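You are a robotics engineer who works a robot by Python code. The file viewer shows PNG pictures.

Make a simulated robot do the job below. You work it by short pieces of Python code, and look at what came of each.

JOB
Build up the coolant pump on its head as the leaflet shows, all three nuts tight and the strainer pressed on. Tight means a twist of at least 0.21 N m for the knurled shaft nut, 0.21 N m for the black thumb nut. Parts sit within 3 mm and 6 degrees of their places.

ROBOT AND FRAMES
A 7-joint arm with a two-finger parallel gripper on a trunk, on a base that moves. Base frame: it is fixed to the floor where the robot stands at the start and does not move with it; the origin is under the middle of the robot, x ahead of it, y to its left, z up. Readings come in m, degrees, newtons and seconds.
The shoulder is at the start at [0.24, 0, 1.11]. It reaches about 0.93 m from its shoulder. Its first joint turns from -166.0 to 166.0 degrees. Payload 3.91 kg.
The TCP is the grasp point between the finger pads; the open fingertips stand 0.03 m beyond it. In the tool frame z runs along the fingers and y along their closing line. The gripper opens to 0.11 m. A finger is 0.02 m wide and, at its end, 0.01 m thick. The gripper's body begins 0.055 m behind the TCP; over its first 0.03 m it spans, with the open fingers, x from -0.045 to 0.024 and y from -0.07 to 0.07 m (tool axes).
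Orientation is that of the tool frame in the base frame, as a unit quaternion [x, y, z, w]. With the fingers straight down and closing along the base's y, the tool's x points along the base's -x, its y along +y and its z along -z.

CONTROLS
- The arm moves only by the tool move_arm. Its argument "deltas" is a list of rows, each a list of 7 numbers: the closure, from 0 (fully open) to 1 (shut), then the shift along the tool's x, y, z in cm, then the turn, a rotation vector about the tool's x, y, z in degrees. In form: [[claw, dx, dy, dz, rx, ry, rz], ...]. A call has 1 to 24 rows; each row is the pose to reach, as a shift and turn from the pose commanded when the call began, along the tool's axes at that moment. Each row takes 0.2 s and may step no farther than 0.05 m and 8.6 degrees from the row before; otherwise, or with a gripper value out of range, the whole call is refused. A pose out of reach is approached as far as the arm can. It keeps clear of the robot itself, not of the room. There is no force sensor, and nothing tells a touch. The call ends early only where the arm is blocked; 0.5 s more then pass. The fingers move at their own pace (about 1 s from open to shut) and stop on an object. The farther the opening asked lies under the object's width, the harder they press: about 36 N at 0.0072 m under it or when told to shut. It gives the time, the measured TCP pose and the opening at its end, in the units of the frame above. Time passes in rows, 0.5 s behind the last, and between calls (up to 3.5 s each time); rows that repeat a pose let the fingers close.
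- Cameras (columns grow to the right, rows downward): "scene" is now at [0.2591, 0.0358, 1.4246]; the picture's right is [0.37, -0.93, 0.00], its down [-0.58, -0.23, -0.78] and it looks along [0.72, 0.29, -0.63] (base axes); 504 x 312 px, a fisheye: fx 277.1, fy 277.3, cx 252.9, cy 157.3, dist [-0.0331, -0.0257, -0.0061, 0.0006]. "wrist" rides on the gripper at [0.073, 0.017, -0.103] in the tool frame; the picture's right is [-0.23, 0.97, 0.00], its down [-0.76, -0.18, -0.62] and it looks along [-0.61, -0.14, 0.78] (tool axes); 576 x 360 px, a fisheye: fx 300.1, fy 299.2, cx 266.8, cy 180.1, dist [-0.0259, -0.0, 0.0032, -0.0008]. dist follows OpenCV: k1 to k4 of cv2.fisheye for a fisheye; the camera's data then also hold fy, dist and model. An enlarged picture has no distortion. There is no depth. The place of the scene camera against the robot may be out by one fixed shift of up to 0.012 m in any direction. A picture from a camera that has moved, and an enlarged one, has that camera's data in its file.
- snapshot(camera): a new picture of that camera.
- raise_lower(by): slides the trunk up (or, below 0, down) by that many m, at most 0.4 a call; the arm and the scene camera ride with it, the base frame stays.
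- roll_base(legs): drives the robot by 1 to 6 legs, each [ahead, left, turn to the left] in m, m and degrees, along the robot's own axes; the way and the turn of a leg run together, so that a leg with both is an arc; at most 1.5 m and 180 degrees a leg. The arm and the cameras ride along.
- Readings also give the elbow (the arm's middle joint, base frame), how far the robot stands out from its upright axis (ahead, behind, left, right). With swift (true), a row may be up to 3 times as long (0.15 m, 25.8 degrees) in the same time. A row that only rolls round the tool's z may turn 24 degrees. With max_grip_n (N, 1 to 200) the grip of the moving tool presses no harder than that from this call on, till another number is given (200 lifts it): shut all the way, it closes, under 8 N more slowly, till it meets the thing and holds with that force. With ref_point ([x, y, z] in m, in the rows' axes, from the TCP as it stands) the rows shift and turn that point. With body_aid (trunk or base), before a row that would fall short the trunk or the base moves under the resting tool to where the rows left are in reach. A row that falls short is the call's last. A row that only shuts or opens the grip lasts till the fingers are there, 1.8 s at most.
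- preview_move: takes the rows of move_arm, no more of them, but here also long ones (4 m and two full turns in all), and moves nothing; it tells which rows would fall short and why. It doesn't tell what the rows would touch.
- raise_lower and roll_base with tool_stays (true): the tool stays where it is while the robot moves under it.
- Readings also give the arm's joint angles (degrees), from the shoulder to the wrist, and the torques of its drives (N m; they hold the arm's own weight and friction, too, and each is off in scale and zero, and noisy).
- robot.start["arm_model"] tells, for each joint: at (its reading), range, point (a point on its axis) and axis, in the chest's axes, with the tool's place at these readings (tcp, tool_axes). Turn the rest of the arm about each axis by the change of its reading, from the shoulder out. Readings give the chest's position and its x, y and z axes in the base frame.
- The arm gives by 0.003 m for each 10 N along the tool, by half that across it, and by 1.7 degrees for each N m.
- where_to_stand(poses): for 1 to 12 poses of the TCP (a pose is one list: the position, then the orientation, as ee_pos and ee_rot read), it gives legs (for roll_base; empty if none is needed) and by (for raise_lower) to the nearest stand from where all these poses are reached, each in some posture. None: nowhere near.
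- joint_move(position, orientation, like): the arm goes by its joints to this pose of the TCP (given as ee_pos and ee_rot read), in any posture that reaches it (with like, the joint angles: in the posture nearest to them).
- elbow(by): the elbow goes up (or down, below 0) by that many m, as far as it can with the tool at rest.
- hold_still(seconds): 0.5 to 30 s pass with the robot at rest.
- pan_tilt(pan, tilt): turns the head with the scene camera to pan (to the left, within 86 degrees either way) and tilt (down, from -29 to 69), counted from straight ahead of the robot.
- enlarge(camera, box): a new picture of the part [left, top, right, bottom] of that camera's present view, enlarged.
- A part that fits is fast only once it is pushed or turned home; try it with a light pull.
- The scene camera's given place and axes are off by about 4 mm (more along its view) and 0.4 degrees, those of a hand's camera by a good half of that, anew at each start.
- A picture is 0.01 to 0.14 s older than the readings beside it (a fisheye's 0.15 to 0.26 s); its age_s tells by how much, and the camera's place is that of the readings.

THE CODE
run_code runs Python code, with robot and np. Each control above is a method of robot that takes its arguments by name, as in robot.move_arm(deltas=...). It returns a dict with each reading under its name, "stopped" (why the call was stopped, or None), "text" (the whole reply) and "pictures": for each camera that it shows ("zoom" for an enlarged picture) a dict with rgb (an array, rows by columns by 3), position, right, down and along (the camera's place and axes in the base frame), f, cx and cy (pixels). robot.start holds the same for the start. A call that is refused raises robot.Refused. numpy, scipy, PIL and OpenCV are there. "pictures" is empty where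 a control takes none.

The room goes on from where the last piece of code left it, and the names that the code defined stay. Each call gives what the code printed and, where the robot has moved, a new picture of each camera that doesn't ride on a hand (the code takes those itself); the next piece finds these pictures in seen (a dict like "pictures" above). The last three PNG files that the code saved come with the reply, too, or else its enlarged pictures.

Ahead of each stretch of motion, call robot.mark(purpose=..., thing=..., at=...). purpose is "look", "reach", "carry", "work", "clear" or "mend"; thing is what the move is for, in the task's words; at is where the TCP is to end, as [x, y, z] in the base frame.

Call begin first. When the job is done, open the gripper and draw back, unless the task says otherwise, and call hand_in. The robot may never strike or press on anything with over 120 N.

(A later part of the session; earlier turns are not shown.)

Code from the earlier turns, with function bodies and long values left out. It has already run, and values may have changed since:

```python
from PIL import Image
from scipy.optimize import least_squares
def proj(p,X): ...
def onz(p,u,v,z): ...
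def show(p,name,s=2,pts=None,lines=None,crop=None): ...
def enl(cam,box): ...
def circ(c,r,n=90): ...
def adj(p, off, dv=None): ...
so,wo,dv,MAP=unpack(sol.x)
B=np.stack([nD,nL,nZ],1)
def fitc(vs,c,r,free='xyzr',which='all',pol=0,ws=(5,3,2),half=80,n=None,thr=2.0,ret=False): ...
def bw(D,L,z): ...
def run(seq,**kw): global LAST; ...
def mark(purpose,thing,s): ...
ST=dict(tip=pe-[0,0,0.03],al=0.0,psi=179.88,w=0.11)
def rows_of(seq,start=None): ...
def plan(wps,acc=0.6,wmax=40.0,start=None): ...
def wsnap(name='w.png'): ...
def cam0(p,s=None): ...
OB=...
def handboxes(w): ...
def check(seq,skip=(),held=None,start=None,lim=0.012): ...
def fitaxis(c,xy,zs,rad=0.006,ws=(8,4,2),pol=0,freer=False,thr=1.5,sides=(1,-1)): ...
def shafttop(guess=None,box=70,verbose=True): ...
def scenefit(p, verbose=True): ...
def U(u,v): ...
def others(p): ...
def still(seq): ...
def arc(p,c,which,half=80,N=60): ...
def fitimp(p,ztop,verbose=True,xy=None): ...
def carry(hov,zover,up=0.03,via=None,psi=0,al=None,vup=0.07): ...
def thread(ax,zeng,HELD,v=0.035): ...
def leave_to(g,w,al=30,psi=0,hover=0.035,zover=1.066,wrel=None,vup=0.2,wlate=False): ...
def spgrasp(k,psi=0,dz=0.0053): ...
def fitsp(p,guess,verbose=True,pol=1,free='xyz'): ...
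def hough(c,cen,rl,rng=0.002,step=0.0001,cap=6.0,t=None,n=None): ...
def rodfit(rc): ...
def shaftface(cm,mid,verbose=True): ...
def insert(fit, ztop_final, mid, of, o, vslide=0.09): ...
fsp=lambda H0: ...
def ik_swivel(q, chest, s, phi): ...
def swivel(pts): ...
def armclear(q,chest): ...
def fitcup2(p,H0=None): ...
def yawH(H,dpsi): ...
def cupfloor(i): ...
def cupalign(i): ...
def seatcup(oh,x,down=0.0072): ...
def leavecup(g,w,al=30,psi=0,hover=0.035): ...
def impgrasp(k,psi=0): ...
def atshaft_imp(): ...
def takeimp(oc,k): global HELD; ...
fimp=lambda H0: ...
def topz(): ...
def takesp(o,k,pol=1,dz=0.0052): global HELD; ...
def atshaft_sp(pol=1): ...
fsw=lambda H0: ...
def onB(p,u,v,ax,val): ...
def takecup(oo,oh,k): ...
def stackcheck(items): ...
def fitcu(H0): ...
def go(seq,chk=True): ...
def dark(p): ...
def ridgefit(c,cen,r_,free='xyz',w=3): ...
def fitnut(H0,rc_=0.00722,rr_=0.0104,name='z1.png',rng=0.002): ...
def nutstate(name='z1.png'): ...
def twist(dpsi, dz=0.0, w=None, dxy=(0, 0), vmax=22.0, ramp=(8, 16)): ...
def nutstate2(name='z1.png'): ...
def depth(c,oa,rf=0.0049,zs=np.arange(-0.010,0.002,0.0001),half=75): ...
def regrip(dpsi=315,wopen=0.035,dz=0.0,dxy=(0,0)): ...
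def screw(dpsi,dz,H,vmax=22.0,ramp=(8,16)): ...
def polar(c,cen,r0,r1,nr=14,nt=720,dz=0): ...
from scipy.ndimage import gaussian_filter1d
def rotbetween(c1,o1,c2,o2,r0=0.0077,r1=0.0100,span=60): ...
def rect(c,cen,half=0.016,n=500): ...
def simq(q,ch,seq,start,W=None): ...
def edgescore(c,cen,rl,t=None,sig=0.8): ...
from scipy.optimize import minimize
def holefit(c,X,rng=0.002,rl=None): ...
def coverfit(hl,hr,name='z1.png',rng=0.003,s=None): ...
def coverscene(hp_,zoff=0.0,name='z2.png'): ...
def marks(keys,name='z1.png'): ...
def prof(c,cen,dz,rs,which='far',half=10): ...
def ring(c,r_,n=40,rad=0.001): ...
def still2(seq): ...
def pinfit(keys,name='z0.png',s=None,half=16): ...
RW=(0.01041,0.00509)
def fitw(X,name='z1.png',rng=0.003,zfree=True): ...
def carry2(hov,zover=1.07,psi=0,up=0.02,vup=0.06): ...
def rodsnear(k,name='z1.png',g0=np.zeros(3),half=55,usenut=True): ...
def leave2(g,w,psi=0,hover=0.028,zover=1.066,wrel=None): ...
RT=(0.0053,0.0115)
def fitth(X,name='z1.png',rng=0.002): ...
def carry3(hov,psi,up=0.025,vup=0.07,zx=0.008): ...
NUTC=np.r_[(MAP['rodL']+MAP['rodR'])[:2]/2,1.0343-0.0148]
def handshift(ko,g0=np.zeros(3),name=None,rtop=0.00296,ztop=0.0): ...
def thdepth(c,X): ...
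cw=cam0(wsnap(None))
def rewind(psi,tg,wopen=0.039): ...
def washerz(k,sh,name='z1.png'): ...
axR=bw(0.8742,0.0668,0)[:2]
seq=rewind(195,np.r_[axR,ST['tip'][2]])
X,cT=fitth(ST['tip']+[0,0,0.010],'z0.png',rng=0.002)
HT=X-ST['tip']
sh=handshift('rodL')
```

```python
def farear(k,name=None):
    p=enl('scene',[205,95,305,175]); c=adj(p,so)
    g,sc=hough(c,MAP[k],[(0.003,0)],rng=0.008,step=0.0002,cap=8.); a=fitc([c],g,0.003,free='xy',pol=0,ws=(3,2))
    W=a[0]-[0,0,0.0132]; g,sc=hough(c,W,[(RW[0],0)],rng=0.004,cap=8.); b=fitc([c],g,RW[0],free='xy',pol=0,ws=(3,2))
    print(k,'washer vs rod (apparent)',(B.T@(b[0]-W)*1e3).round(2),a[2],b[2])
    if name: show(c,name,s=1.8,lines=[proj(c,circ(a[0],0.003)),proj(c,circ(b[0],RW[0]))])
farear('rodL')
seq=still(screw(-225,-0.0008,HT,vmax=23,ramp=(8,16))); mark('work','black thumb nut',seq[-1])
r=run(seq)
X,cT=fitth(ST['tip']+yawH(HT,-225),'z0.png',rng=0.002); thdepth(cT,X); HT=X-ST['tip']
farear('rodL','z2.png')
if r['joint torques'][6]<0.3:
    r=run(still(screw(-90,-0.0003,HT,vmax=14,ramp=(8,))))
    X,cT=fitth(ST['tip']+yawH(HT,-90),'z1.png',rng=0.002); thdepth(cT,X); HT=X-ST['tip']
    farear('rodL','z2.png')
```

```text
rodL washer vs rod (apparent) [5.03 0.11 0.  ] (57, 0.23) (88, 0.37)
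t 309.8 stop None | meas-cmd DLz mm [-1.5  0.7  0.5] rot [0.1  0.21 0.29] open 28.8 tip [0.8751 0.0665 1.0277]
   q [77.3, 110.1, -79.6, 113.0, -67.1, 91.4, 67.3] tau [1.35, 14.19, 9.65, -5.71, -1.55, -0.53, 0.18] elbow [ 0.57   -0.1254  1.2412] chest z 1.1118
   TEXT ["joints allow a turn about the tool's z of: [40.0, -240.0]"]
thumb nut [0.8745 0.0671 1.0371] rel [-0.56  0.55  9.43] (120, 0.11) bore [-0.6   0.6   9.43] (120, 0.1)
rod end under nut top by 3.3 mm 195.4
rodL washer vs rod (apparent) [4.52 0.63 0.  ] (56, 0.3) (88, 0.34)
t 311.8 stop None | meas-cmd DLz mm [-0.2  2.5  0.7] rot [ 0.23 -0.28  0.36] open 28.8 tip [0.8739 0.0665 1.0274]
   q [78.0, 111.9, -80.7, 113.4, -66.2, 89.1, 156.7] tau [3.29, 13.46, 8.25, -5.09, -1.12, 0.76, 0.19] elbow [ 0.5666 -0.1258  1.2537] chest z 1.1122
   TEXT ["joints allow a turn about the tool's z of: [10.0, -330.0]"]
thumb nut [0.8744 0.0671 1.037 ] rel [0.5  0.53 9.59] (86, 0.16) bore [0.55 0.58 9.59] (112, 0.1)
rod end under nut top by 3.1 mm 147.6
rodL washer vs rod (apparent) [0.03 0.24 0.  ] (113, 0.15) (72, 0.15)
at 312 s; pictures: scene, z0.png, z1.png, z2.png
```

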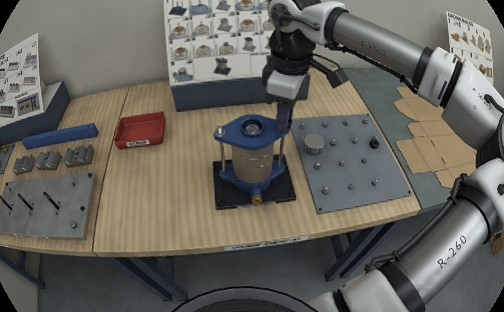

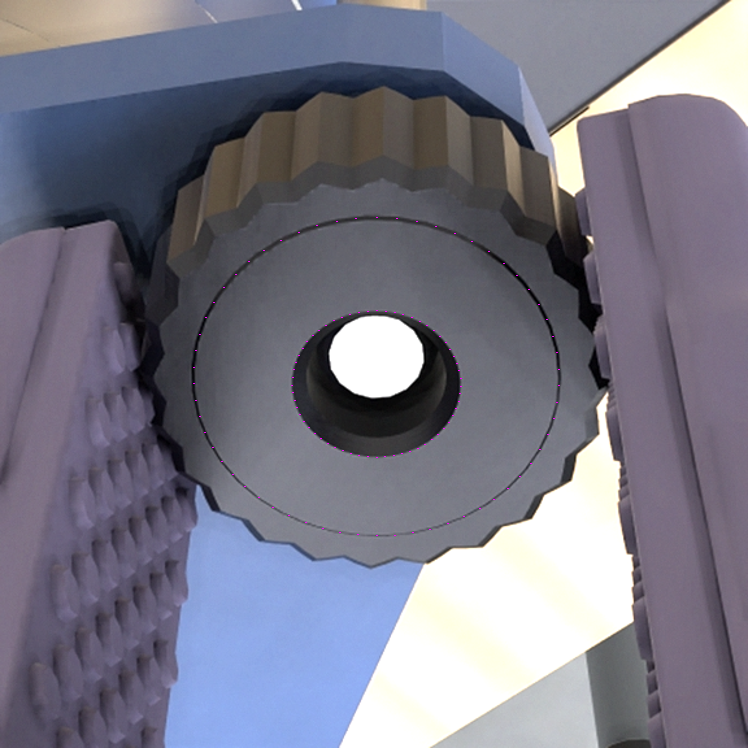

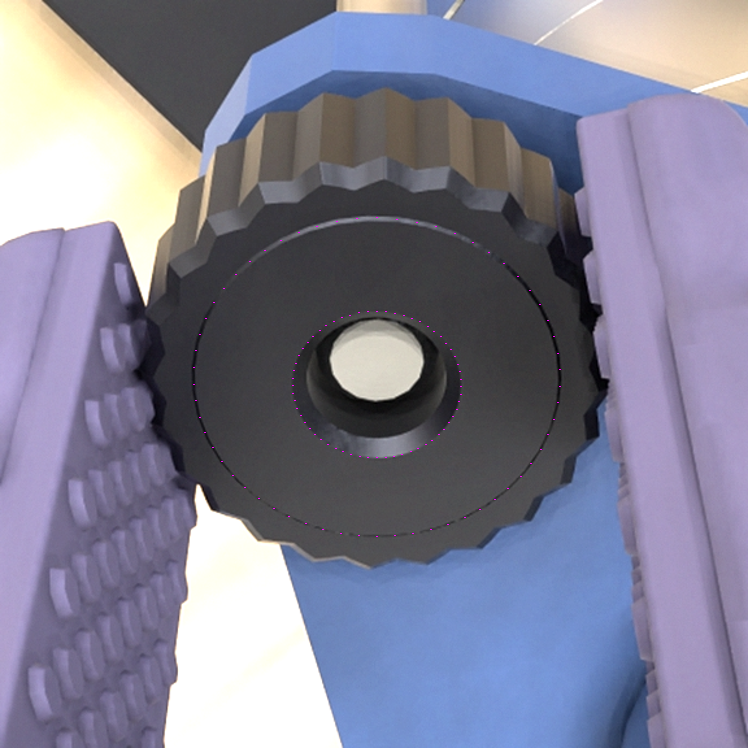

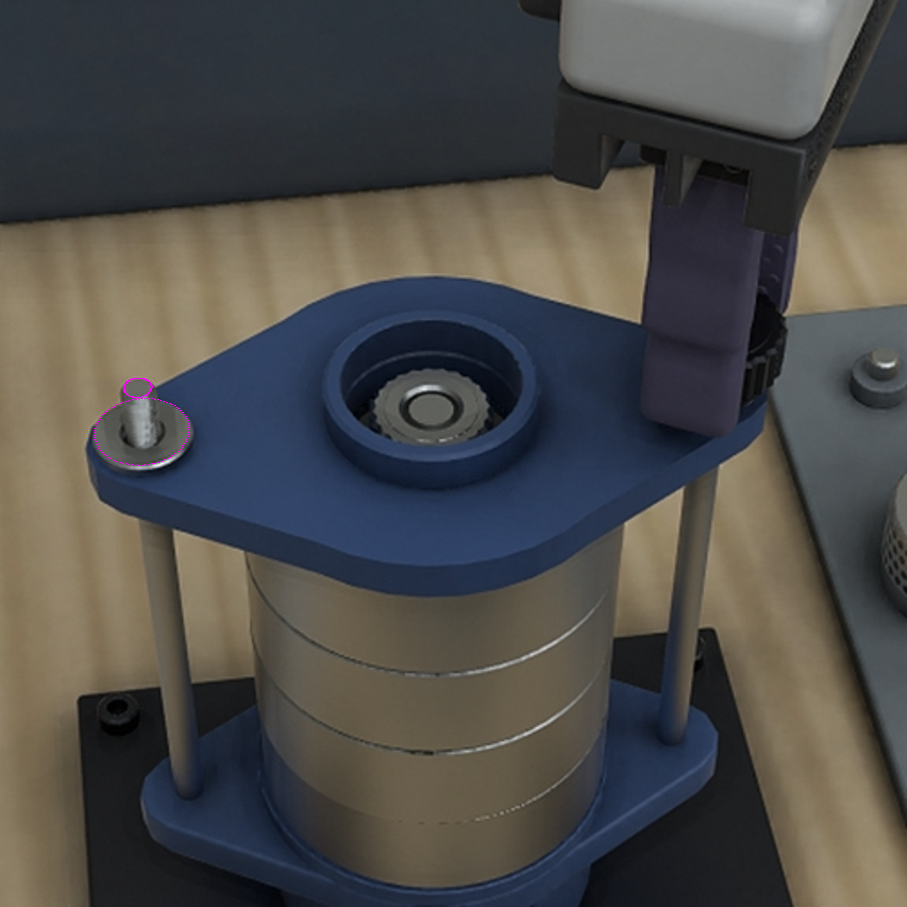

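```python
OB['nutR']=np.concatenate([ring([*MAP['rodR'][:2],1.036],r_,30) for r_ in(0.006,0.014)])
def rollrise(dpsi,z1,wopen):
    st=dict(ST); seq=[dict(ST,w=wopen)]; n=int(np.ceil((abs(dpsi)-12)/23.0)); steps=np.r_[12,[(abs(dpsi)-12)/n]*n]; f=np.cumsum(steps)/abs(dpsi)
    return seq+[dict(st,w=wopen,psi=st['psi']+dpsi*x,tip=np.r_[st['tip'][:2],st['tip'][2]+(z1-st['tip'][2])*x]) for x in f]
gT=np.r_[MAP['thB'][:2],0.8535]
s1=rollrise(150,1.060,0.040); t0=s1[-1]['tip']; d=gT-t0; n=np.linalg.norm(d[:2])
wps=[dict(tip=np.r_[(gT-0.03*d/n)[:2],1.055],psi=85,w=0.046,r=0.11),dict(tip=gT+[0,0,0.062],psi=122,r=0.015),dict(tip=gT+[0,0,0.034],psi=125,v=0.06)]
s2=still2(plan(wps,start=s1[-1],wmax=42))
check(s1[1:]+s2+[dict(s2[-1],tip=gT)],start=s1[0],lim=0.02)
seq=s1+s2; print(len(seq),[(round(s['psi']),(B.T@s['tip']).round(3).tolist()) for s in seq])
print(robot.preview_move(deltas=rows_of(seq[:24]))['text'])
```

```text
clear(mm,row): {'rodR/tip': (15.3, 1), 'cover/tip': (10.4, 1), 'nutR/tip': (4.3, 1), 'nutR/finger': (18.8, 1), 'thB/tip': (8.1, 24), 'pegC/tip': (12.7, 24), 'thB/finger': (19.8, 24)}
24 [(-120, [0.874, 0.067, 1.027]), (-108, [0.874, 0.067, 1.03]), (-85, [0.874, 0.067, 1.035]), (-62, [0.874, 0.067, 1.04]), (-39, [0.874, 0.067, 1.045]), (-16, [0.874, 0.067, 1.05]), (7, [0.874, 0.067, 1.055]), (30, [0.874, 0.067, 1.06]), (32, [0.877, 0.055, 1.06]), (39, [0.884, 0.021, 1.059]), (48, [0.893, -0.02, 1.058]), (56, [0.902, -0.061, 1.058]), (64, [0.91, -0.102, 1.057]), (73, [0.918, -0.139, 1.053]), (81, [0.925, -0.171, 1.043]), (90, [0.93, -0.195, 1.027]), (98, [0.934, -0.211, 1.004]), (106, [0.936, -0.22, 0.975]), (115, [0.937, -0.227, 0.943]), (122, [0.938, -0.232, 0.913]), (124, [0.938, -0.232, 0.897]), (125, [0.938, -0.232, 0.888]), (125, [0.938, -0.232, 0.888]), (125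, [0.938, -0.232, 0.888])]
every row is in reach
at 312 s; pictures: scene
```

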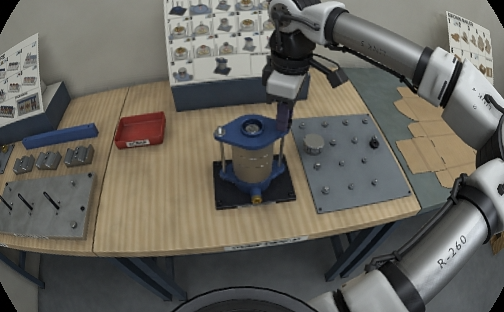

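```python
mark('reach','black thumb nut',dict(seq[-1],tip=gT))
r=run(seq)
X,cT=fitth(MAP['thB'],'z1.png',rng=0.003)
cw=cam0(wsnap(None)); show(cw,'w.png',s=1.8,pts=[proj(cw,MAP[k]) for k in('pegC','thB')])
show(enl('scene',[205,95,305,175]),'z2.png',s=1.8)
```

```text
Traceback (most recent call last):
  File "code159", line 2, in <module>
    r=run(seq)
  File "code24", line 55, in run
    ch=seq[i:i+24]; r=robot.move_arm(deltas=rows_of(ch),**kw); ST.update({k:ch[-1][k] for k in('tip','al','psi','w')}); LAST=r
                      ~~~~~~~~~~~~~~^^^^^^^^^^^^^^^^^^^^^^^^^
Refused: row 2 steps farther than a row can; nothing moved
at 312 s; pictures: scene
```

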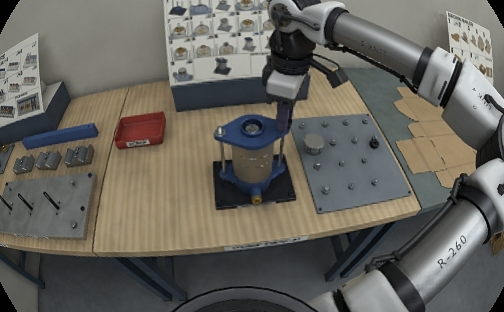

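```python
rel_=[dict(ST,w=0.040)]; t0=ST['tip']; d=gT-t0; n=np.linalg.norm(d[:2])
wps=[dict(tip=np.r_[t0[:2],1.072],psi=-85,r=0.016,v=0.14),dict(tip=np.r_[(gT-0.03*d/n)[:2],1.066],psi=40,w=0.046,r=0.11),dict(tip=gT+[0,0,0.062],psi=121,r=0.015),dict(tip=gT+[0,0,0.034],psi=125,v=0.06)]
seq=still2(plan(wps,start=rel_[-1],wmax=95))
for s in seq[:3]: s['w']=0.040
check(seq+[dict(seq[-1],tip=gT)],start=rel_[0],lim=0.02)
print(len(seq),[(round(s['psi']),(B.T@s['tip']).round(3).tolist()) for s in seq])
mark('clear','black thumb nut',dict(ST,tip=np.r_[ST['tip'][:2],1.07]))
r=run(rel_)
mark('reach','black thumb nut',dict(seq[-1],tip=gT))
r=run(seq,swift=True)
X,cT=fitth(MAP['thB'],'z1.png',rng=0.003)
cw=cam0(wsnap(None)); show(cw,'w.png',s=1.8,pts=[proj(cw,MAP[k]) for k in('pegC','thB')])
show(enl('scene',[205,95,305,175]),'z2.png',s=1.8)
```

```text
clear(mm,row): {'rodR/tip': (15.3, 1), 'cover/tip': (12.1, 1), 'nutR/tip': (4.3, 1), 'thB/tip': (8.1, 19), 'pegC/tip': (12.7, 19), 'thB/finger': (19.8, 19)}
18 [(-112, [0.874, 0.067, 1.038]), (-94, [0.874, 0.066, 1.06]), (-76, [0.878, 0.047, 1.072]), (-57, [0.887, 0.007, 1.071]), (-39, [0.895, -0.032, 1.07]), (-21, [0.904, -0.072, 1.069]), (-3, [0.912, -0.111, 1.068]), (16, [0.92, -0.146, 1.062]), (34, [0.926, -0.175, 1.051]), (52, [0.931, -0.197, 1.033]), (71, [0.934, -0.213, 1.008]), (89, [0.936, -0.221, 0.975]), (107, [0.937, -0.227, 0.941]), (121, [0.938, -0.232, 0.911]), (124, [0.938, -0.232, 0.896]), (125, [0.938, -0.232, 0.888]), (125, [0.938, -0.232, 0.888]), (125, [0.938, -0.232, 0.888])]
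t 312.9 stop None | meas-cmd DLz mm [ 0.1 -0.3  0.5] rot [ 0.04 -0.11 -0.05] open 39.7 tip [0.8739 0.0665 1.0274]
   q [78.1, 112.0, -80.8, 113.5, -66.3, 89.1, 157.0] tau [-0.14, 13.59, 9.56, -3.87, -0.01, 0.05, 0.1] elbow [ 0.5666 -0.1258  1.2537] chest z 1.1122
   TEXT ["joints allow a turn about the tool's z of: [10.0, -330.0]"]
t 316.6 stop None | meas-cmd DLz mm [0.6 1.5 1.8] rot [-0.11  0.23 -0.14] open 45.7 tip [ 0.9384 -0.2323  0.8875]
   q [75.3, 89.8, -87.7, 67.5, -91.3, 92.3, -132.9] tau [0.76, 20.69, 9.16, 0.07, -0.19, -0.05, 0.2] elbow [ 0.5865 -0.1461  1.1113] chest z 1.1113
   TEXT ["joints allow a turn about the tool's z of: [300.0, -30.0]"]
thumb nut [ 0.9386 -0.2335  0.8612] rel [  0.2   -1.18 -26.34] (112, 0.1) bore [  0.21  -1.22 -26.34] (117, 0.07)
at 317 s; pictures: scene, z1.png, w.png, z2.png
```

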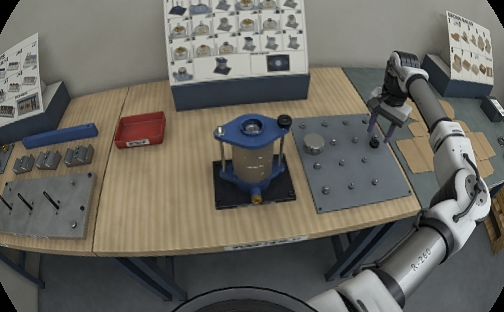

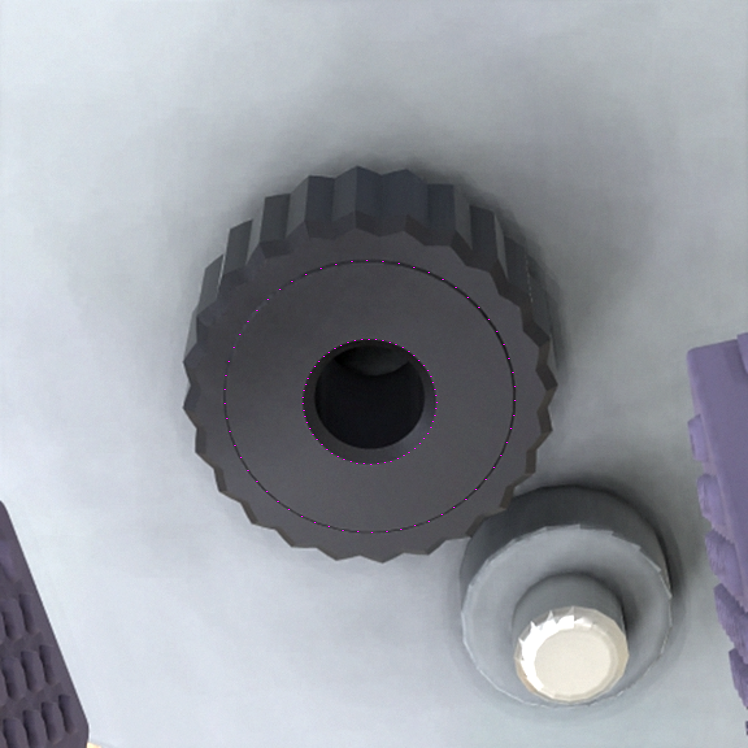

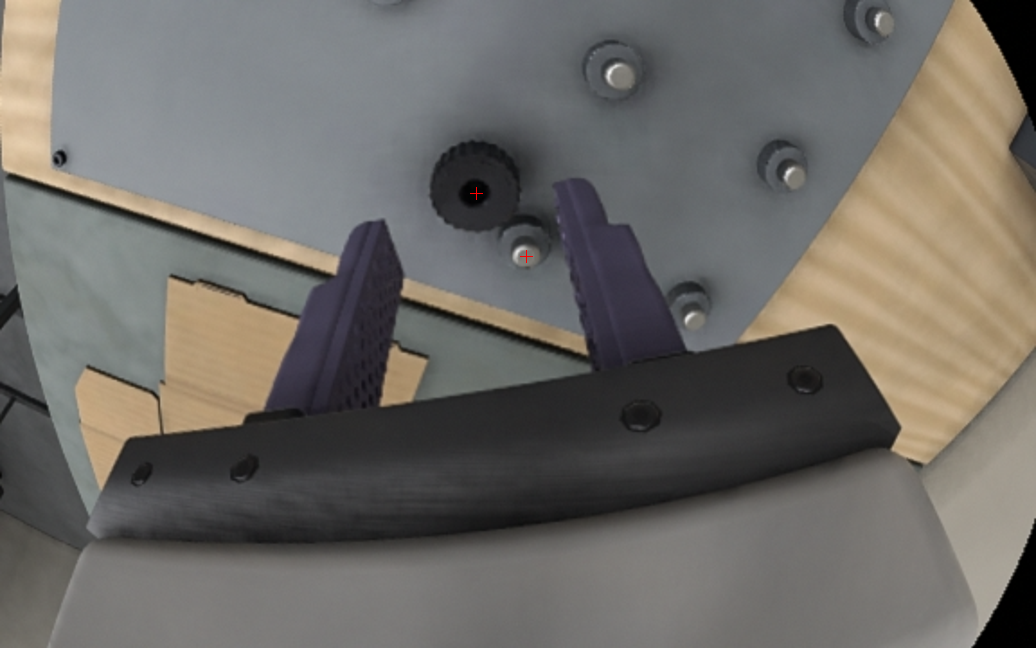

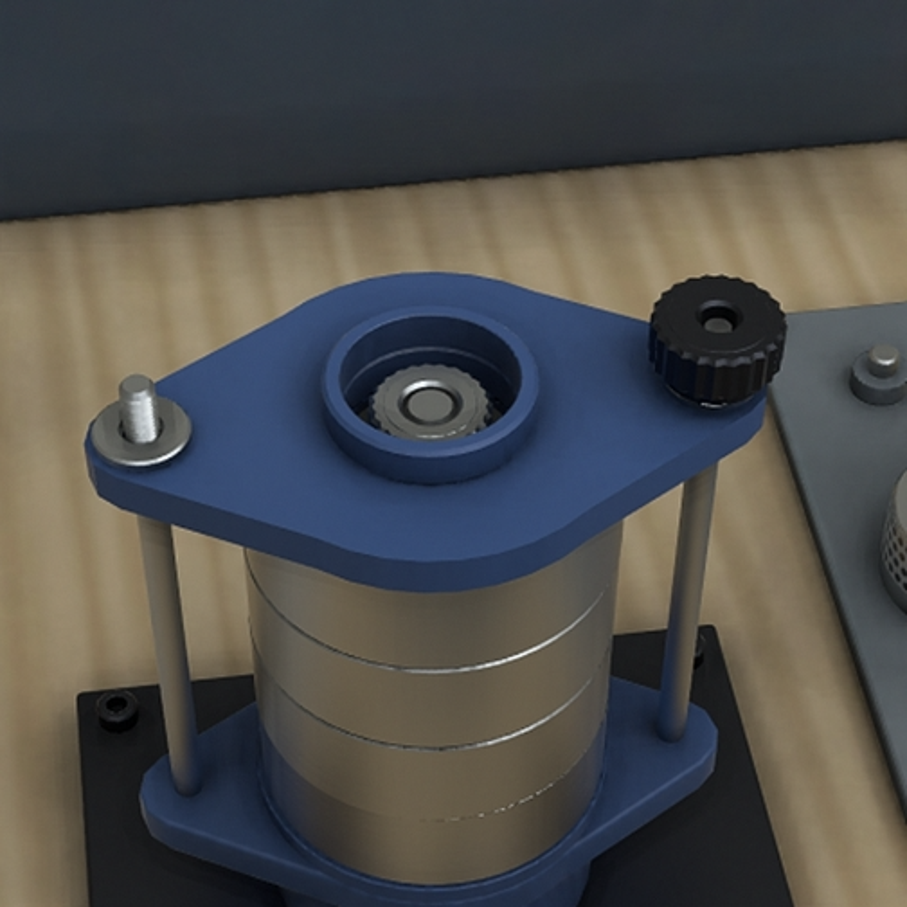

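```python
gT=np.r_[X[:2],X[2]-0.0092]
seq=plan([dict(tip=gT+[0,0,0.012],psi=135,v=0.08,r=0.006),dict(tip=gT,v=0.04)],acc=0.3); seq=still(seq)+[dict(seq[-1],w=0.0)]
check(seq[:-1]+[dict(seq[-2],w=0.030)],skip=('thB',),lim=0.015)
mark('reach','black thumb nut',seq[-1])
r=run(seq,max_grip_n=200)
X,cT=fitth(X); HT=X-ST['tip']
assert 0.028<r['opening']<0.0305 and 0.007<HT[2]<0.012 and np.hypot(*HT[:2])<0.002
del OB['thB']
psiT=212; HTp=yawH(HT,psiT-ST['psi'])
hov=np.r_[(MAP['rodL']-HTp)[:2]+bw(0.0003,-0.0003,0)[:2]-bw(0,0,0)[:2],1.075]
seq=carry3(hov,psiT)
check(seq,held=(0.015,0.015,-0.007,0.0095),lim=0.025)
mark('carry','black thumb nut',dict(seq[-1],tip=np.r_[hov[:2],1.033]))
r=go(seq)
X,cT=fitth(ST['tip']+HTp,'z0.png',rng=0.0015); HT=X-ST['tip']
cw=cam0(wsnap(None)); show(cw,'w.png',s=1.8,pts=[proj(cw,MAP[k]) for k in('rodL','rodR')])
```

```text
clear(mm,row): {'pegC/tip': (11.3, 6)}
t 318.6 stop None | meas-cmd DLz mm [2.4 0.5 1.8] rot [-0.17  0.38 -0.15] open 28.6 tip [ 0.9386 -0.2335  0.852 ]
   q [75.1, 87.2, -89.7, 67.0, -92.9, 89.4, -143.2] tau [-0.3, 21.36, 9.56, 0.09, -0.1, -0.02, 0.11] elbow [ 0.5906 -0.1431  1.0931] chest z 1.1113
   TEXT ["joints allow a turn about the tool's z of: [310.0, -20.0]"]
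thumb nut [ 0.9382 -0.2333  0.8619] rel [-0.46  0.22  9.92] (96, 0.12) bore [-0.44  0.17  9.92] (116, 0.11)
clear(mm,row): {'pegC/tip': (11.3, 1), 'pegC/part': (5.3, 1)}
20 would fall short: row 7, 8, 9 (row 7: joint 7 at its end (1 is at the shoulder); short by 0.022 m and 5.0 degrees; another posture of the arm reaches the last pose; with body_aid the robot looks for a place from which the rows are in reach)
Traceback (most recent call last):
  File "code161", line 14, in <module>
    r=go(seq)
  File "code94", line 3, in go
    txt=robot.preview_move(deltas=rows_of(seq[:24]))['text']; print(len(seq),txt); assert txt=='every row is in reach'
                                                                                          ^^^^^^^^^^^^^^^^^^^^^^^^^^^^
AssertionError
at 319 s; pictures: scene, z1.png
```

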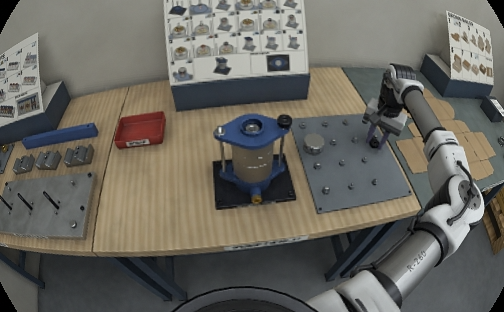

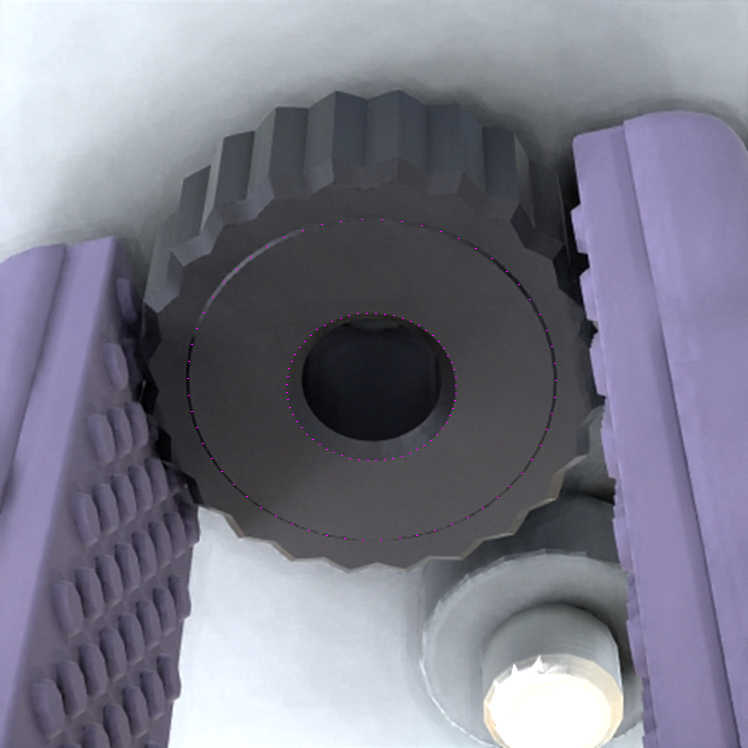

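```python
def carry3(hov,psi,up=0.025,vup=0.07,zx=0.008,f=0.55):
    t=ST['tip']; d=hov-t; n=np.linalg.norm(d[:2]); zo=hov[2]+zx
    wps=[dict(tip=t+[0,0,up],v=vup,r=0.01),dict(tip=np.r_[(t+min(0.25,0.05/n)*d)[:2],zo],r=0.10,psi=ST['psi']+f*(psi-ST['psi'])),dict(tip=np.r_[(hov-0.015*d/n)[:2],zo],r=0.012,psi=psi,v=0.2),dict(tip=hov,v=0.05)]
    return still2(plan(wps,acc=0.5))
seq=carry3(hov,psiT,f=0.15)
check(seq,held=(0.015,0.015,-0.007,0.0095),lim=0.03)
mark('carry','black thumb nut',dict(seq[-1],tip=np.r_[hov[:2],1.033]))
r=go(seq)
X,cT=fitth(ST['tip']+HTp,'z0.png',rng=0.0015); HT=X-ST['tip']
cw=cam0(wsnap(None)); show(cw,'w.png',s=1.8,pts=[proj(cw,MAP[k]) for k in('rodL','rodR')])
```

```text
clear(mm,row): {'pegC/tip': (11.3, 1), 'pegC/finger': (25.0, 1), 'pegC/part': (5.3, 1)}
20 every row is in reach
t 322.7 stop None | meas-cmd DLz mm [0.9 1.1 0.6] rot [ 0.25 -0.2   0.2 ] open 28.6 tip [0.8744 0.1958 1.075 ]
   q [59.7, 106.3, -69.6, 113.1, -66.7, 101.2, -153.6] tau [-0.58, 13.41, 9.39, -3.51, -0.22, -0.03, 0.12] elbow [ 0.6633 -0.0871  1.2231] chest z 1.1127
   TEXT ["joints allow a turn about the tool's z of: [330.0, -20.0]"]
thumb nut [0.8741 0.1954 1.0849] rel [-0.29 -0.39  9.92] (77, 0.14) bore [-0.24 -0.38  9.92] (118, 0.09)
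at 323 s; pictures: scene, z0.png, w.png
```

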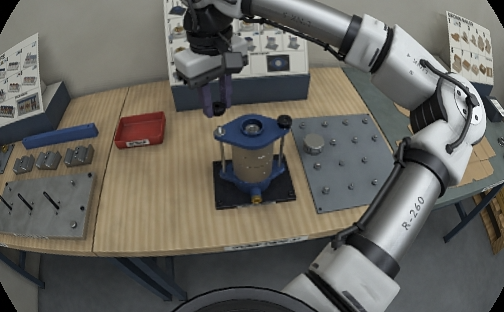

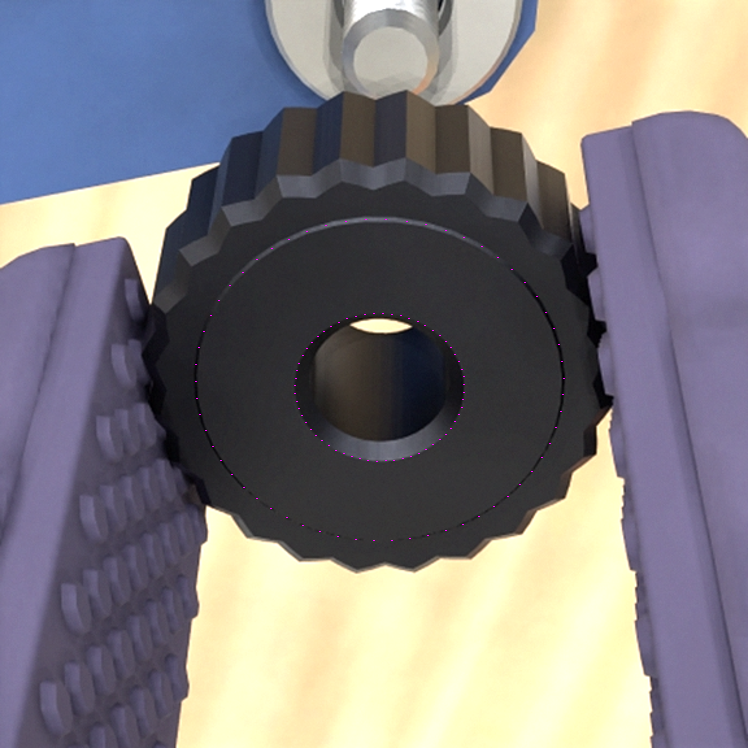

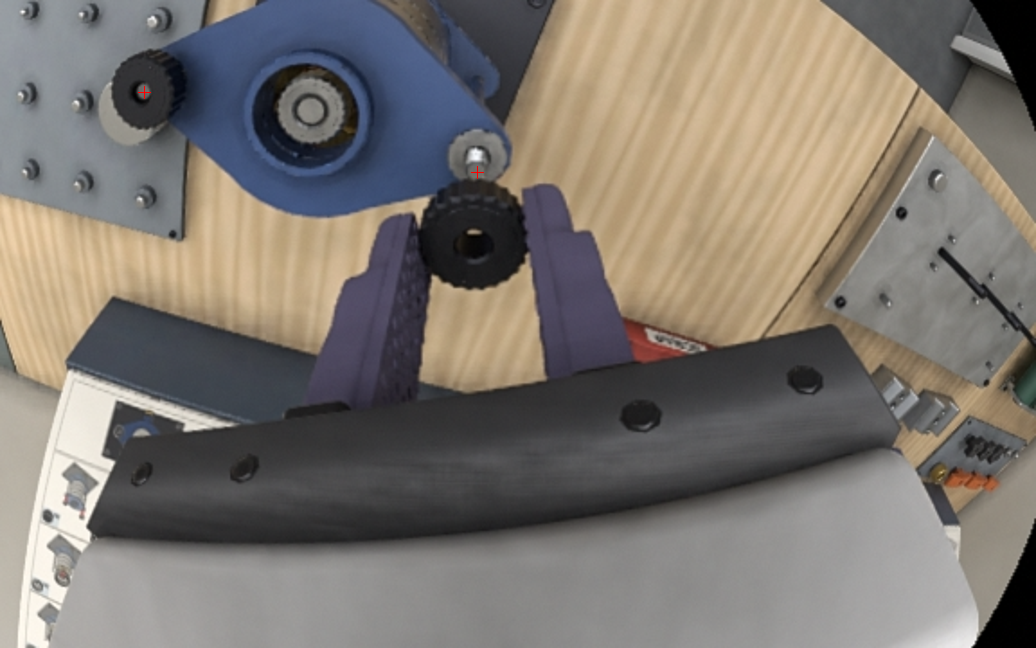

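```python
def locate(items,name='z1.png',g0=np.zeros(3)):
    cw=cam0(wsnap(None)); obs=[]; ims=[]
    for X,rl,h,half in items:
        u,v=proj(cw,X+g0)
        if not(h<u<576-h and h<v<360-h): print('out of view'); continue
        c=cam0(enl('wrist',[u-h,v-h,u+h,v+h])); t=None if half is None else arc(c,X,'near',half,40)
        g,sc=hough(c,X+g0,rl,rng=0.003,t=t,cap=4.)
        s_=minimize(lambda x:-edgescore(c,g+np.r_[x*1e-4,0],rl,t),np.zeros(2),method='Nelder-Mead',options=dict(initial_simplex=[[0,0],[.6,0],[0,.6]],xatol=.02)); a=g+np.r_[s_.x*1e-4,0]
        obs.append((X,c,proj(c,a),sc))
        if name: show(c,name,s=420/c['rgb'].shape[0],lines=[proj(c,circ(a+[0,0,dz],r_,50)) for r_,dz in rl]); ims.append(np.array(Image.open(name))[:415,:415])
    if name: Image.fromarray(np.concatenate(ims,1)).save(name)
    s_=least_squares(lambda x:np.concatenate([(proj(c,X+x)-uv)/c['f']*160 for X,c,uv,_ in obs]),g0,x_scale=1e-3)
    print('map->commanded',(B.T@s_.x*1e3).round(2),'res mm',s_.fun.round(2),[o[3] for o in obs]); return s_.x,obs
I_rodL=(MAP['rodL'],[(0.00296,0),(0.004,-0.00104)],22,65); I_nut=(NUTC,[(0.00729,0),(0.0105,0)],30,None); I_thR=(MAP['rodR']+[0,0,0.0031],[(RT[0],0),(RT[1],0)],30,None)
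sh,obs=locate([I_rodL,I_nut,I_thR])
RA=onz(obs[0][1],*obs[0][2],1.0343+sh[2]); print(B.T@RA,'rod - nut',(B.T@(RA-X)*1e3).round(2))
```

```text
map->commanded [-0.35 -0.05  0.46] res mm [ 0.05 -0.11 -0.   -0.1  -0.04  0.18] [(6.88, 5.06), (7.15, 4.33), (4.27, 2.81)]
[0.8736 0.1957 1.0348] rod - nut [ -0.55   0.23 -50.16]
at 323 s; pictures: z1.png
```

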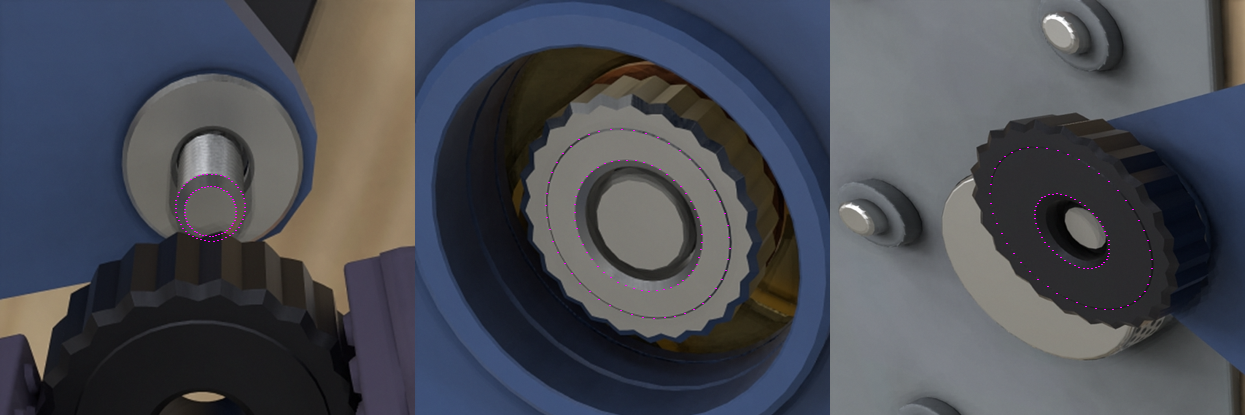

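```python
zt=RA[2]+0.0066-HT[2]
t1=np.r_[(RA-HT)[:2],ST['tip'][2]-0.012]
seq=still2(plan([dict(tip=t1,v=0.06,r=0.004),dict(tip=np.r_[t1[:2],1.047],v=0.06,r=0.003),dict(tip=np.r_[t1[:2],zt],v=0.02)],acc=0.25))
mark('carry','black thumb nut',seq[-1])
r=run(seq)
X,cT=fitth(ST['tip']+HT,'z0.png',rng=0.0015); d0=thdepth(cT,X); HT=X-ST['tip']
assert -0.0085<d0<-0.005
seq=still(screw(-315,-0.0014,HT,vmax=23,ramp=(8,16)))
mark('work','black thumb nut',seq[-1])
r=run(seq)
X,cT=fitth(ST['tip']+yawH(HT,-315),'z1.png',rng=0.002); d1=thdepth(cT,X)
```

```text
t 324.6 stop None | meas-cmd DLz mm [0.6 1.  2.1] rot [ 0.15 -0.33  0.2 ] open 28.6 tip [0.8739 0.1961 1.0314]
   q [60.5, 103.9, -73.9, 116.6, -70.4, 97.3, -152.8] tau [0.38, 13.46, 9.39, -1.67, 0.54, 0.15, 0.19] elbow [ 0.6628 -0.0961  1.2106] chest z 1.1123
   TEXT ["joints allow a turn about the tool's z of: [330.0, -20.0]"]
thumb nut [0.8737 0.1957 1.0412] rel [-0.25 -0.34  9.77] (78, 0.13) bore [-0.17 -0.31  9.77] (117, 0.11)
rod end under nut top by 7.5 mm 37.0
t 328.2 stop None | meas-cmd DLz mm [1.  0.6 0.8] rot [ 0.41 -0.04 -0.18] open 28.6 tip [0.8736 0.1961 1.03  ]
   q [62.3, 110.3, -77.9, 116.8, -66.5, 90.8, 159.9] tau [1.6, 12.87, 7.04, -3.42, -0.21, 0.54, 0.12] elbow [ 0.6512 -0.0858  1.2474] chest z 1.1134
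   TEXT ["joints allow a turn about the tool's z of: [10.0, -340.0]"]
thumb nut [0.8737 0.1957 1.0398] rel [ 0.07 -0.42  9.79] (85, 0.16) bore [ 0.1  -0.35  9.79] (114, 0.1)
rod end under nut top by 6.4 mm 64.7
at 328 s; pictures: scene, z0.png, z1.png
```

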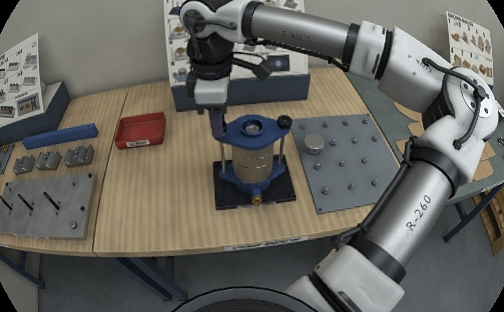

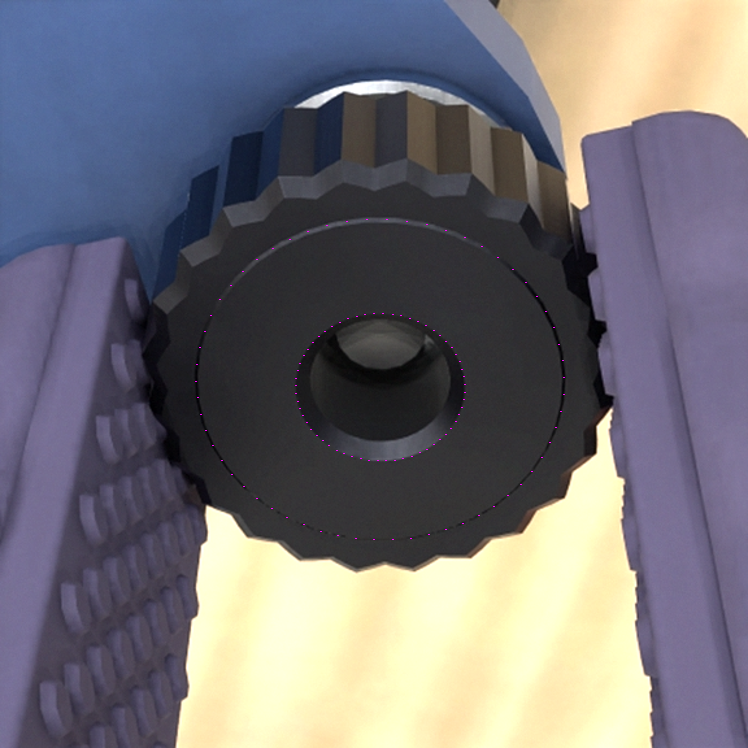

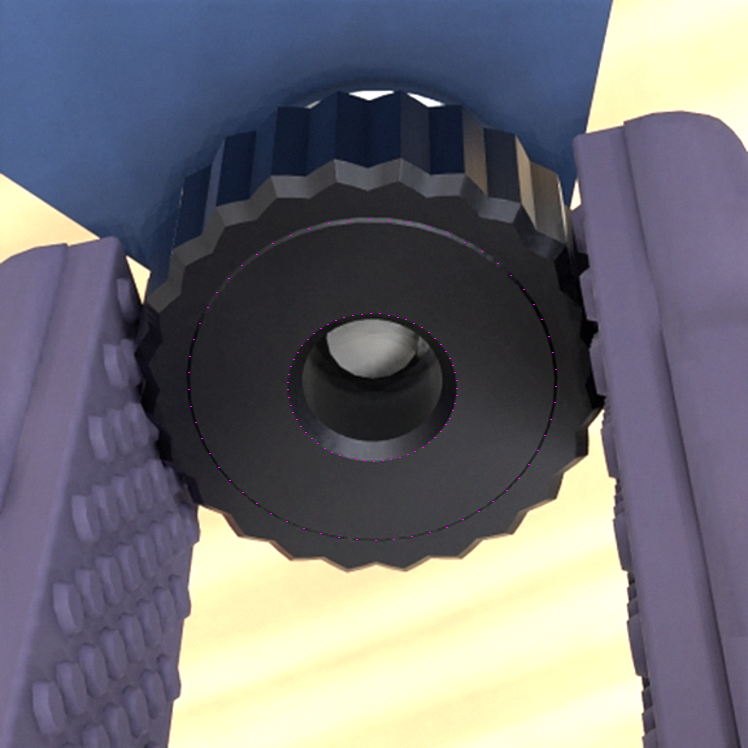

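```python
axL=X[:2].copy()
for i in range(3):
    seq=rewind(212,np.r_[axL,ST['tip'][2]+(0.0007 if i==0 else 0.0)]); mark('work','black thumb nut',seq[-1])
    r=run(seq,max_grip_n=200)
    X,cT=fitth(ST['tip']+[0,0,0.010],None,rng=0.002); HT=X-ST['tip']
    assert np.hypot(*HT[:2])<0.0015
    r=run(still(screw(-315,-0.0011,HT,vmax=23,ramp=(8,16))))
    X,cT=fitth(ST['tip']+yawH(HT,-315),'z%d.png'%i,rng=0.002); d2=thdepth(cT,X)
    if r['joint torques'][6]>0.33 or not 0.0007<d2-d1<0.0015: print('break'); break
    d1=d2
```

```text
t 333.1 stop None | meas-cmd DLz mm [ 0.8 -0.  -0.5] rot [ 0.35 -0.08  0.45] open 28.9 tip [0.8737 0.1957 1.0307]
   q [60.0, 101.5, -72.8, 116.7, -71.6, 99.5, -152.4] tau [0.44, 13.54, 9.89, -3.21, -0.49, 0.16, 0.16] elbow [ 0.6699 -0.0937  1.1958] chest z 1.1127
   TEXT ["joints allow a turn about the tool's z of: [330.0, -20.0]"]
thumb nut [0.8745 0.1961 1.0408] rel [ 0.84  0.42 10.09] (82, 0.15) bore [ 0.89  0.45 10.09] (115, 0.11)
t 336.7 stop None | meas-cmd DLz mm [-0.6  1.   0.2] rot [ 0.15  0.21 -0.18] open 28.9 tip [0.8742 0.1952 1.0296]
   q [62.6, 112.1, -78.9, 116.6, -65.2, 89.4, 159.1] tau [0.19, 13.03, 9.06, -4.5, -0.67, -0.49, 0.14] elbow [ 0.6479 -0.0831  1.2534] chest z 1.1124
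   TEXT ["joints allow a turn about the tool's z of: [10.0, -330.0]"]
thumb nut [0.8746 0.1962 1.0395] rel [0.37 0.98 9.86] (87, 0.15) bore [0.39 1.04 9.86] (117, 0.11)
rod end under nut top by 5.3 mm 95.5
t 341.4 stop None | meas-cmd DLz mm [ 0.1  1.  -0.2] rot [0.34 0.04 0.35] open 28.6 tip [0.8737 0.1957 1.0296]
   q [59.4, 99.8, -71.8, 116.7, -72.7, 101.2, -151.7] tau [-0.29, 13.73, 9.53, -2.52, -0.01, -0.06, 0.14] elbow [ 0.6705 -0.0913  1.1816] chest z 1.1114
   TEXT ["joints allow a turn about the tool's z of: [330.0, -20.0]"]
thumb nut [0.874  0.1958 1.0401] rel [ 0.38  0.12 10.42] (81, 0.14) bore [ 0.45  0.15 10.42] (105, 0.09)
t 345.0 stop None | meas-cmd DLz mm [1.1 0.5 0.1] rot [ 0.    0.   -0.34] open 28.5 tip [0.8738 0.1955 1.0285]
   q [62.7, 112.4, -79.3, 116.8, -65.2, 88.8, 159.1] tau [1.52, 13.63, 8.9, -4.7, -0.95, 0.08, 0.18] elbow [ 0.6464 -0.0848  1.2573] chest z 1.113
   TEXT ["joints allow a turn about the tool's z of: [10.0, -330.0]"]
thumb nut [0.8741 0.1959 1.0388] rel [ 0.25  0.43 10.21] (81, 0.1) bore [ 0.28  0.49 10.21] (106, 0.12)
rod end under nut top by 4.2 mm 110.7
t 349.7 stop None | meas-cmd DLz mm [1.3 0.7 0.2] rot [ 0.34  0.04 -0.06] open 29.1 tip [0.8737 0.1957 1.0285]
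   q [59.5, 99.8, -72.2, 116.8, -72.7, 100.9, -151.4] tau [0.62, 13.75, 9.09, -2.46, -0.28, 0.1, 0.12] elbow [ 0.6692 -0.0923  1.1851] chest z 1.113
   TEXT ["joints allow a turn about the tool's z of: [330.0, -20.0]"]
thumb nut [0.8743 0.196  1.0385] rel [0.69 0.33 9.92] (82, 0.17) bore [0.74 0.35 9.92] (107, 0.1)
t 353.3 stop None | meas-cmd DLz mm [-0.4  0.6  1.1] rot [ 0.15  0.21 -0.01] open 29.1 tip [0.8741 0.1953 1.0274]
   q [62.9, 113.4, -80.0, 116.7, -64.5, 87.9, 158.3] tau [1.74, 13.28, 8.5, -5.07, -0.96, 0.01, 0.12] elbow [ 0.6461 -0.0825  1.2611] chest z 1.1126
   TEXT ["joints allow a turn about the tool's z of: [20.0, -330.0]"]
thumb nut [0.8744 0.1961 1.0371] rel [0.33 0.81 9.69] (84, 0.13) bore [0.36 0.87 9.69] (99, 0.09)
rod end under nut top by 3.1 mm 126.0
at 353 s; pictures: scene, z0.png, z1.png, z2.png
```

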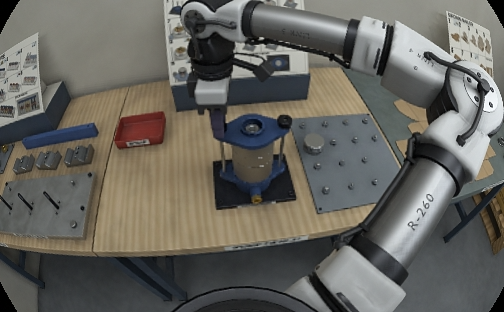

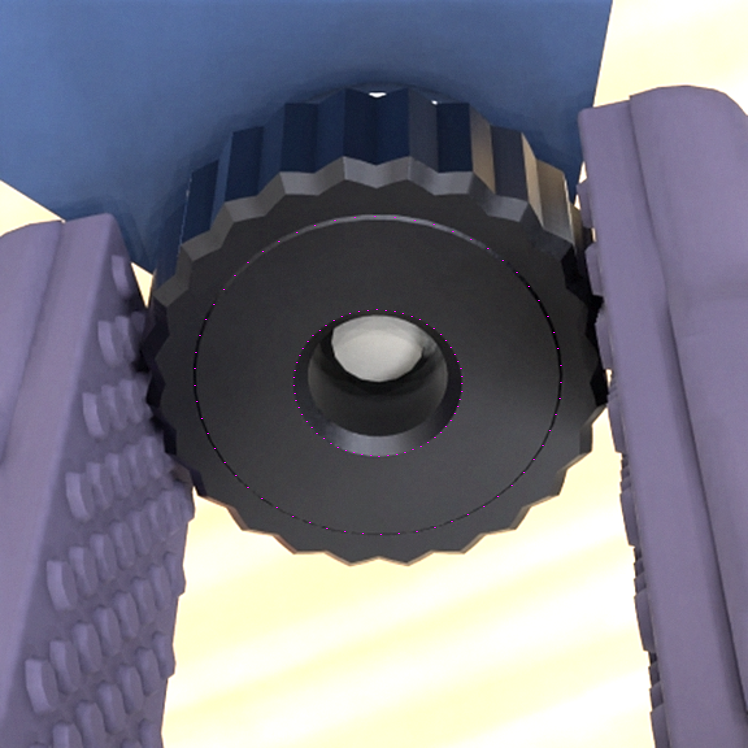

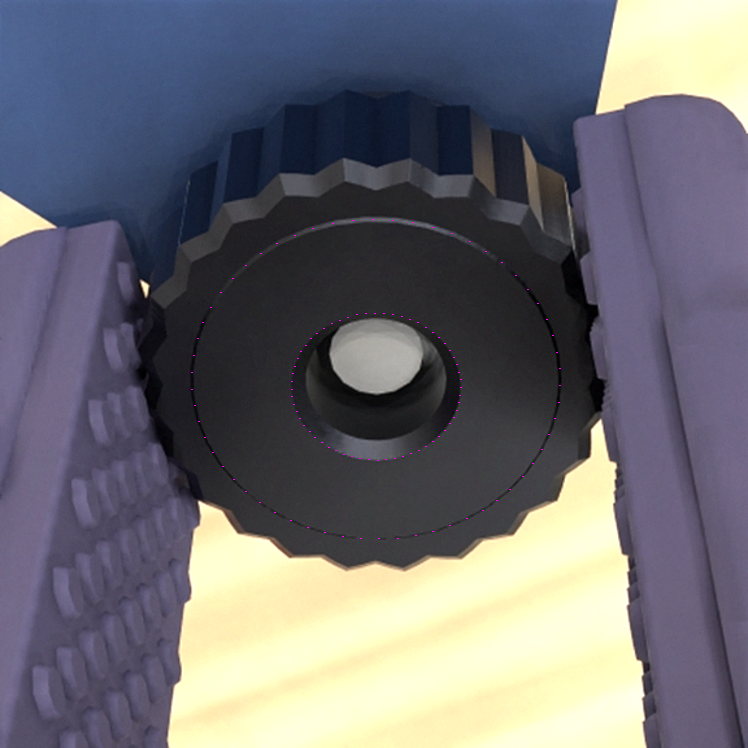

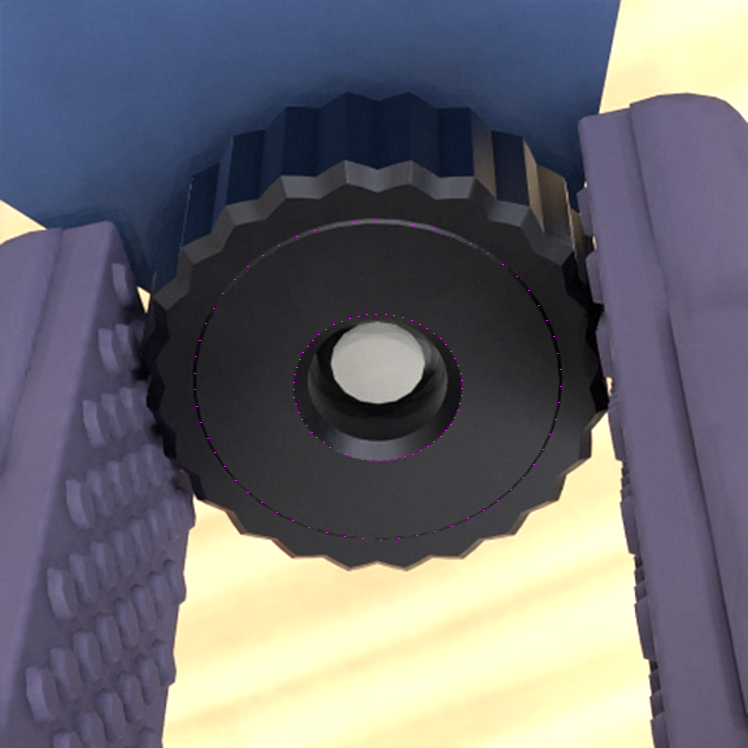

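```python
axL=bw(0.8740,0.1959,0)[:2]
seq=rewind(200,np.r_[axL,ST['tip'][2]]); mark('work','black thumb nut',seq[-1])
r=run(seq,max_grip_n=200)
X,cT=fitth(ST['tip']+[0,0,0.010],'z0.png',rng=0.002); HT=X-ST['tip']
def teeth(c,X):
    # phase of the knurl against the hand, from the teeth's lower outline on the far side of the picture
    P=polar(c,X,0.0137,0.0146,nr=5,dz=-0.0005).mean(0); t=np.linspace(0,2*np.pi,720,endpoint=False); a=np.radians(19.5+ST['psi'])
    w=np.clip(np.cos(t-a-np.pi-0.2),0,1)**6; P=P-gaussian_filter1d(P,20,mode='wrap')
    z=np.sum(w*P*np.exp(-24j*(t-a))); return round(float(np.degrees(np.angle(z))/24),1)
print('teeth',teeth(cT,X))
for i in range(3):
    r=run(screw(-80,-0.0002,HT*np.array([.7,.7,1]),vmax=16,ramp=(8,)))
    X,cT=fitth(ST['tip']+yawH(HT,-80),'z1.png',rng=0.003); thdepth(cT,X); HT=X-ST['tip']; print('teeth',teeth(cT,X))
    if r['joint torques'][6]>0.3: break
```

```text
t 357.8 stop None | meas-cmd DLz mm [0.9 0.9 1.7] rot [ 0.34 -0.11  0.27] open 29.1 tip [0.874  0.1959 1.0274]
   q [60.3, 101.9, -73.9, 117.1, -71.8, 98.2, -140.5] tau [0.63, 13.56, 9.14, -2.99, -0.35, 0.25, 0.14] elbow [ 0.6672 -0.0942  1.1956] chest z 1.1142
   TEXT ["joints allow a turn about the tool's z of: [320.0, -30.0]"]
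thumb nut [0.8742 0.1959 1.0381] rel [ 0.19 -0.02 10.62] (81, 0.16) bore [ 0.25 -0.01 10.62] (110, 0.11)
teeth 1.4
t 359.8 stop None | meas-cmd DLz mm [0.4 0.5 1.6] rot [ 0.1  -0.23  0.26] open 29.1 tip [0.8741 0.196  1.0272]
   q [62.4, 110.1, -78.1, 117.1, -67.0, 90.6, -63.3] tau [0.21, 13.54, 10.57, -4.0, -0.36, -0.06, 0.0] elbow [ 0.6466 -0.0881  1.243 ] chest z 1.1127
   TEXT ["joints allow a turn about the tool's z of: [240.0, -110.0]"]
thumb nut [0.8741 0.1958 1.0377] rel [-0.   -0.26 10.42] (105, 0.16) bore [ 0.03 -0.32 10.42] (116, 0.11)
rod end under nut top by 2.7 mm 170.5
teeth 1.9
t 361.4 stop None | meas-cmd DLz mm [0.  0.9 1.6] rot [-0.25  0.07  0.25] open 29.1 tip [0.8743 0.1959 1.027 ]
   q [62.0, 109.5, -77.7, 116.9, -67.1, 91.7, 17.0] tau [0.18, 14.06, 10.26, -5.15, -0.72, -0.38, 0.21] elbow [ 0.6524 -0.0887  1.2384] chest z 1.1114
   TEXT ["joints allow a turn about the tool's z of: [160.0, -190.0]"]
thumb nut [0.874  0.1958 1.0374] rel [-0.33 -0.07 10.31] (120, 0.17) bore [-0.39 -0.09 10.31] (120, 0.07)
rod end under nut top by 2.5 mm 186.6
teeth 0.7
t 363.0 stop None | meas-cmd DLz mm [ 0.3  1.3 -0.8] rot [0.06 0.1  0.58] open 29.1 tip [0.8742 0.1956 1.0268]
   q [62.2, 110.4, -78.3, 116.9, -66.6, 90.7, 96.3] tau [0.48, 13.84, 10.15, -4.83, -0.88, -0.39, 0.32] elbow [ 0.6526 -0.088   1.2443] chest z 1.1116
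   TEXT ["joints allow a turn about the tool's z of: [80.0, -270.0]"]
thumb nut [0.874  0.1959 1.0371] rel [-0.16  0.35 10.22] (107, 0.1) bore [-0.2   0.4  10.22] (120, 0.07)
rod end under nut top by 2.3 mm 193.2
teeth 0.6
at 363 s; pictures: scene, z0.png, z1.png
```

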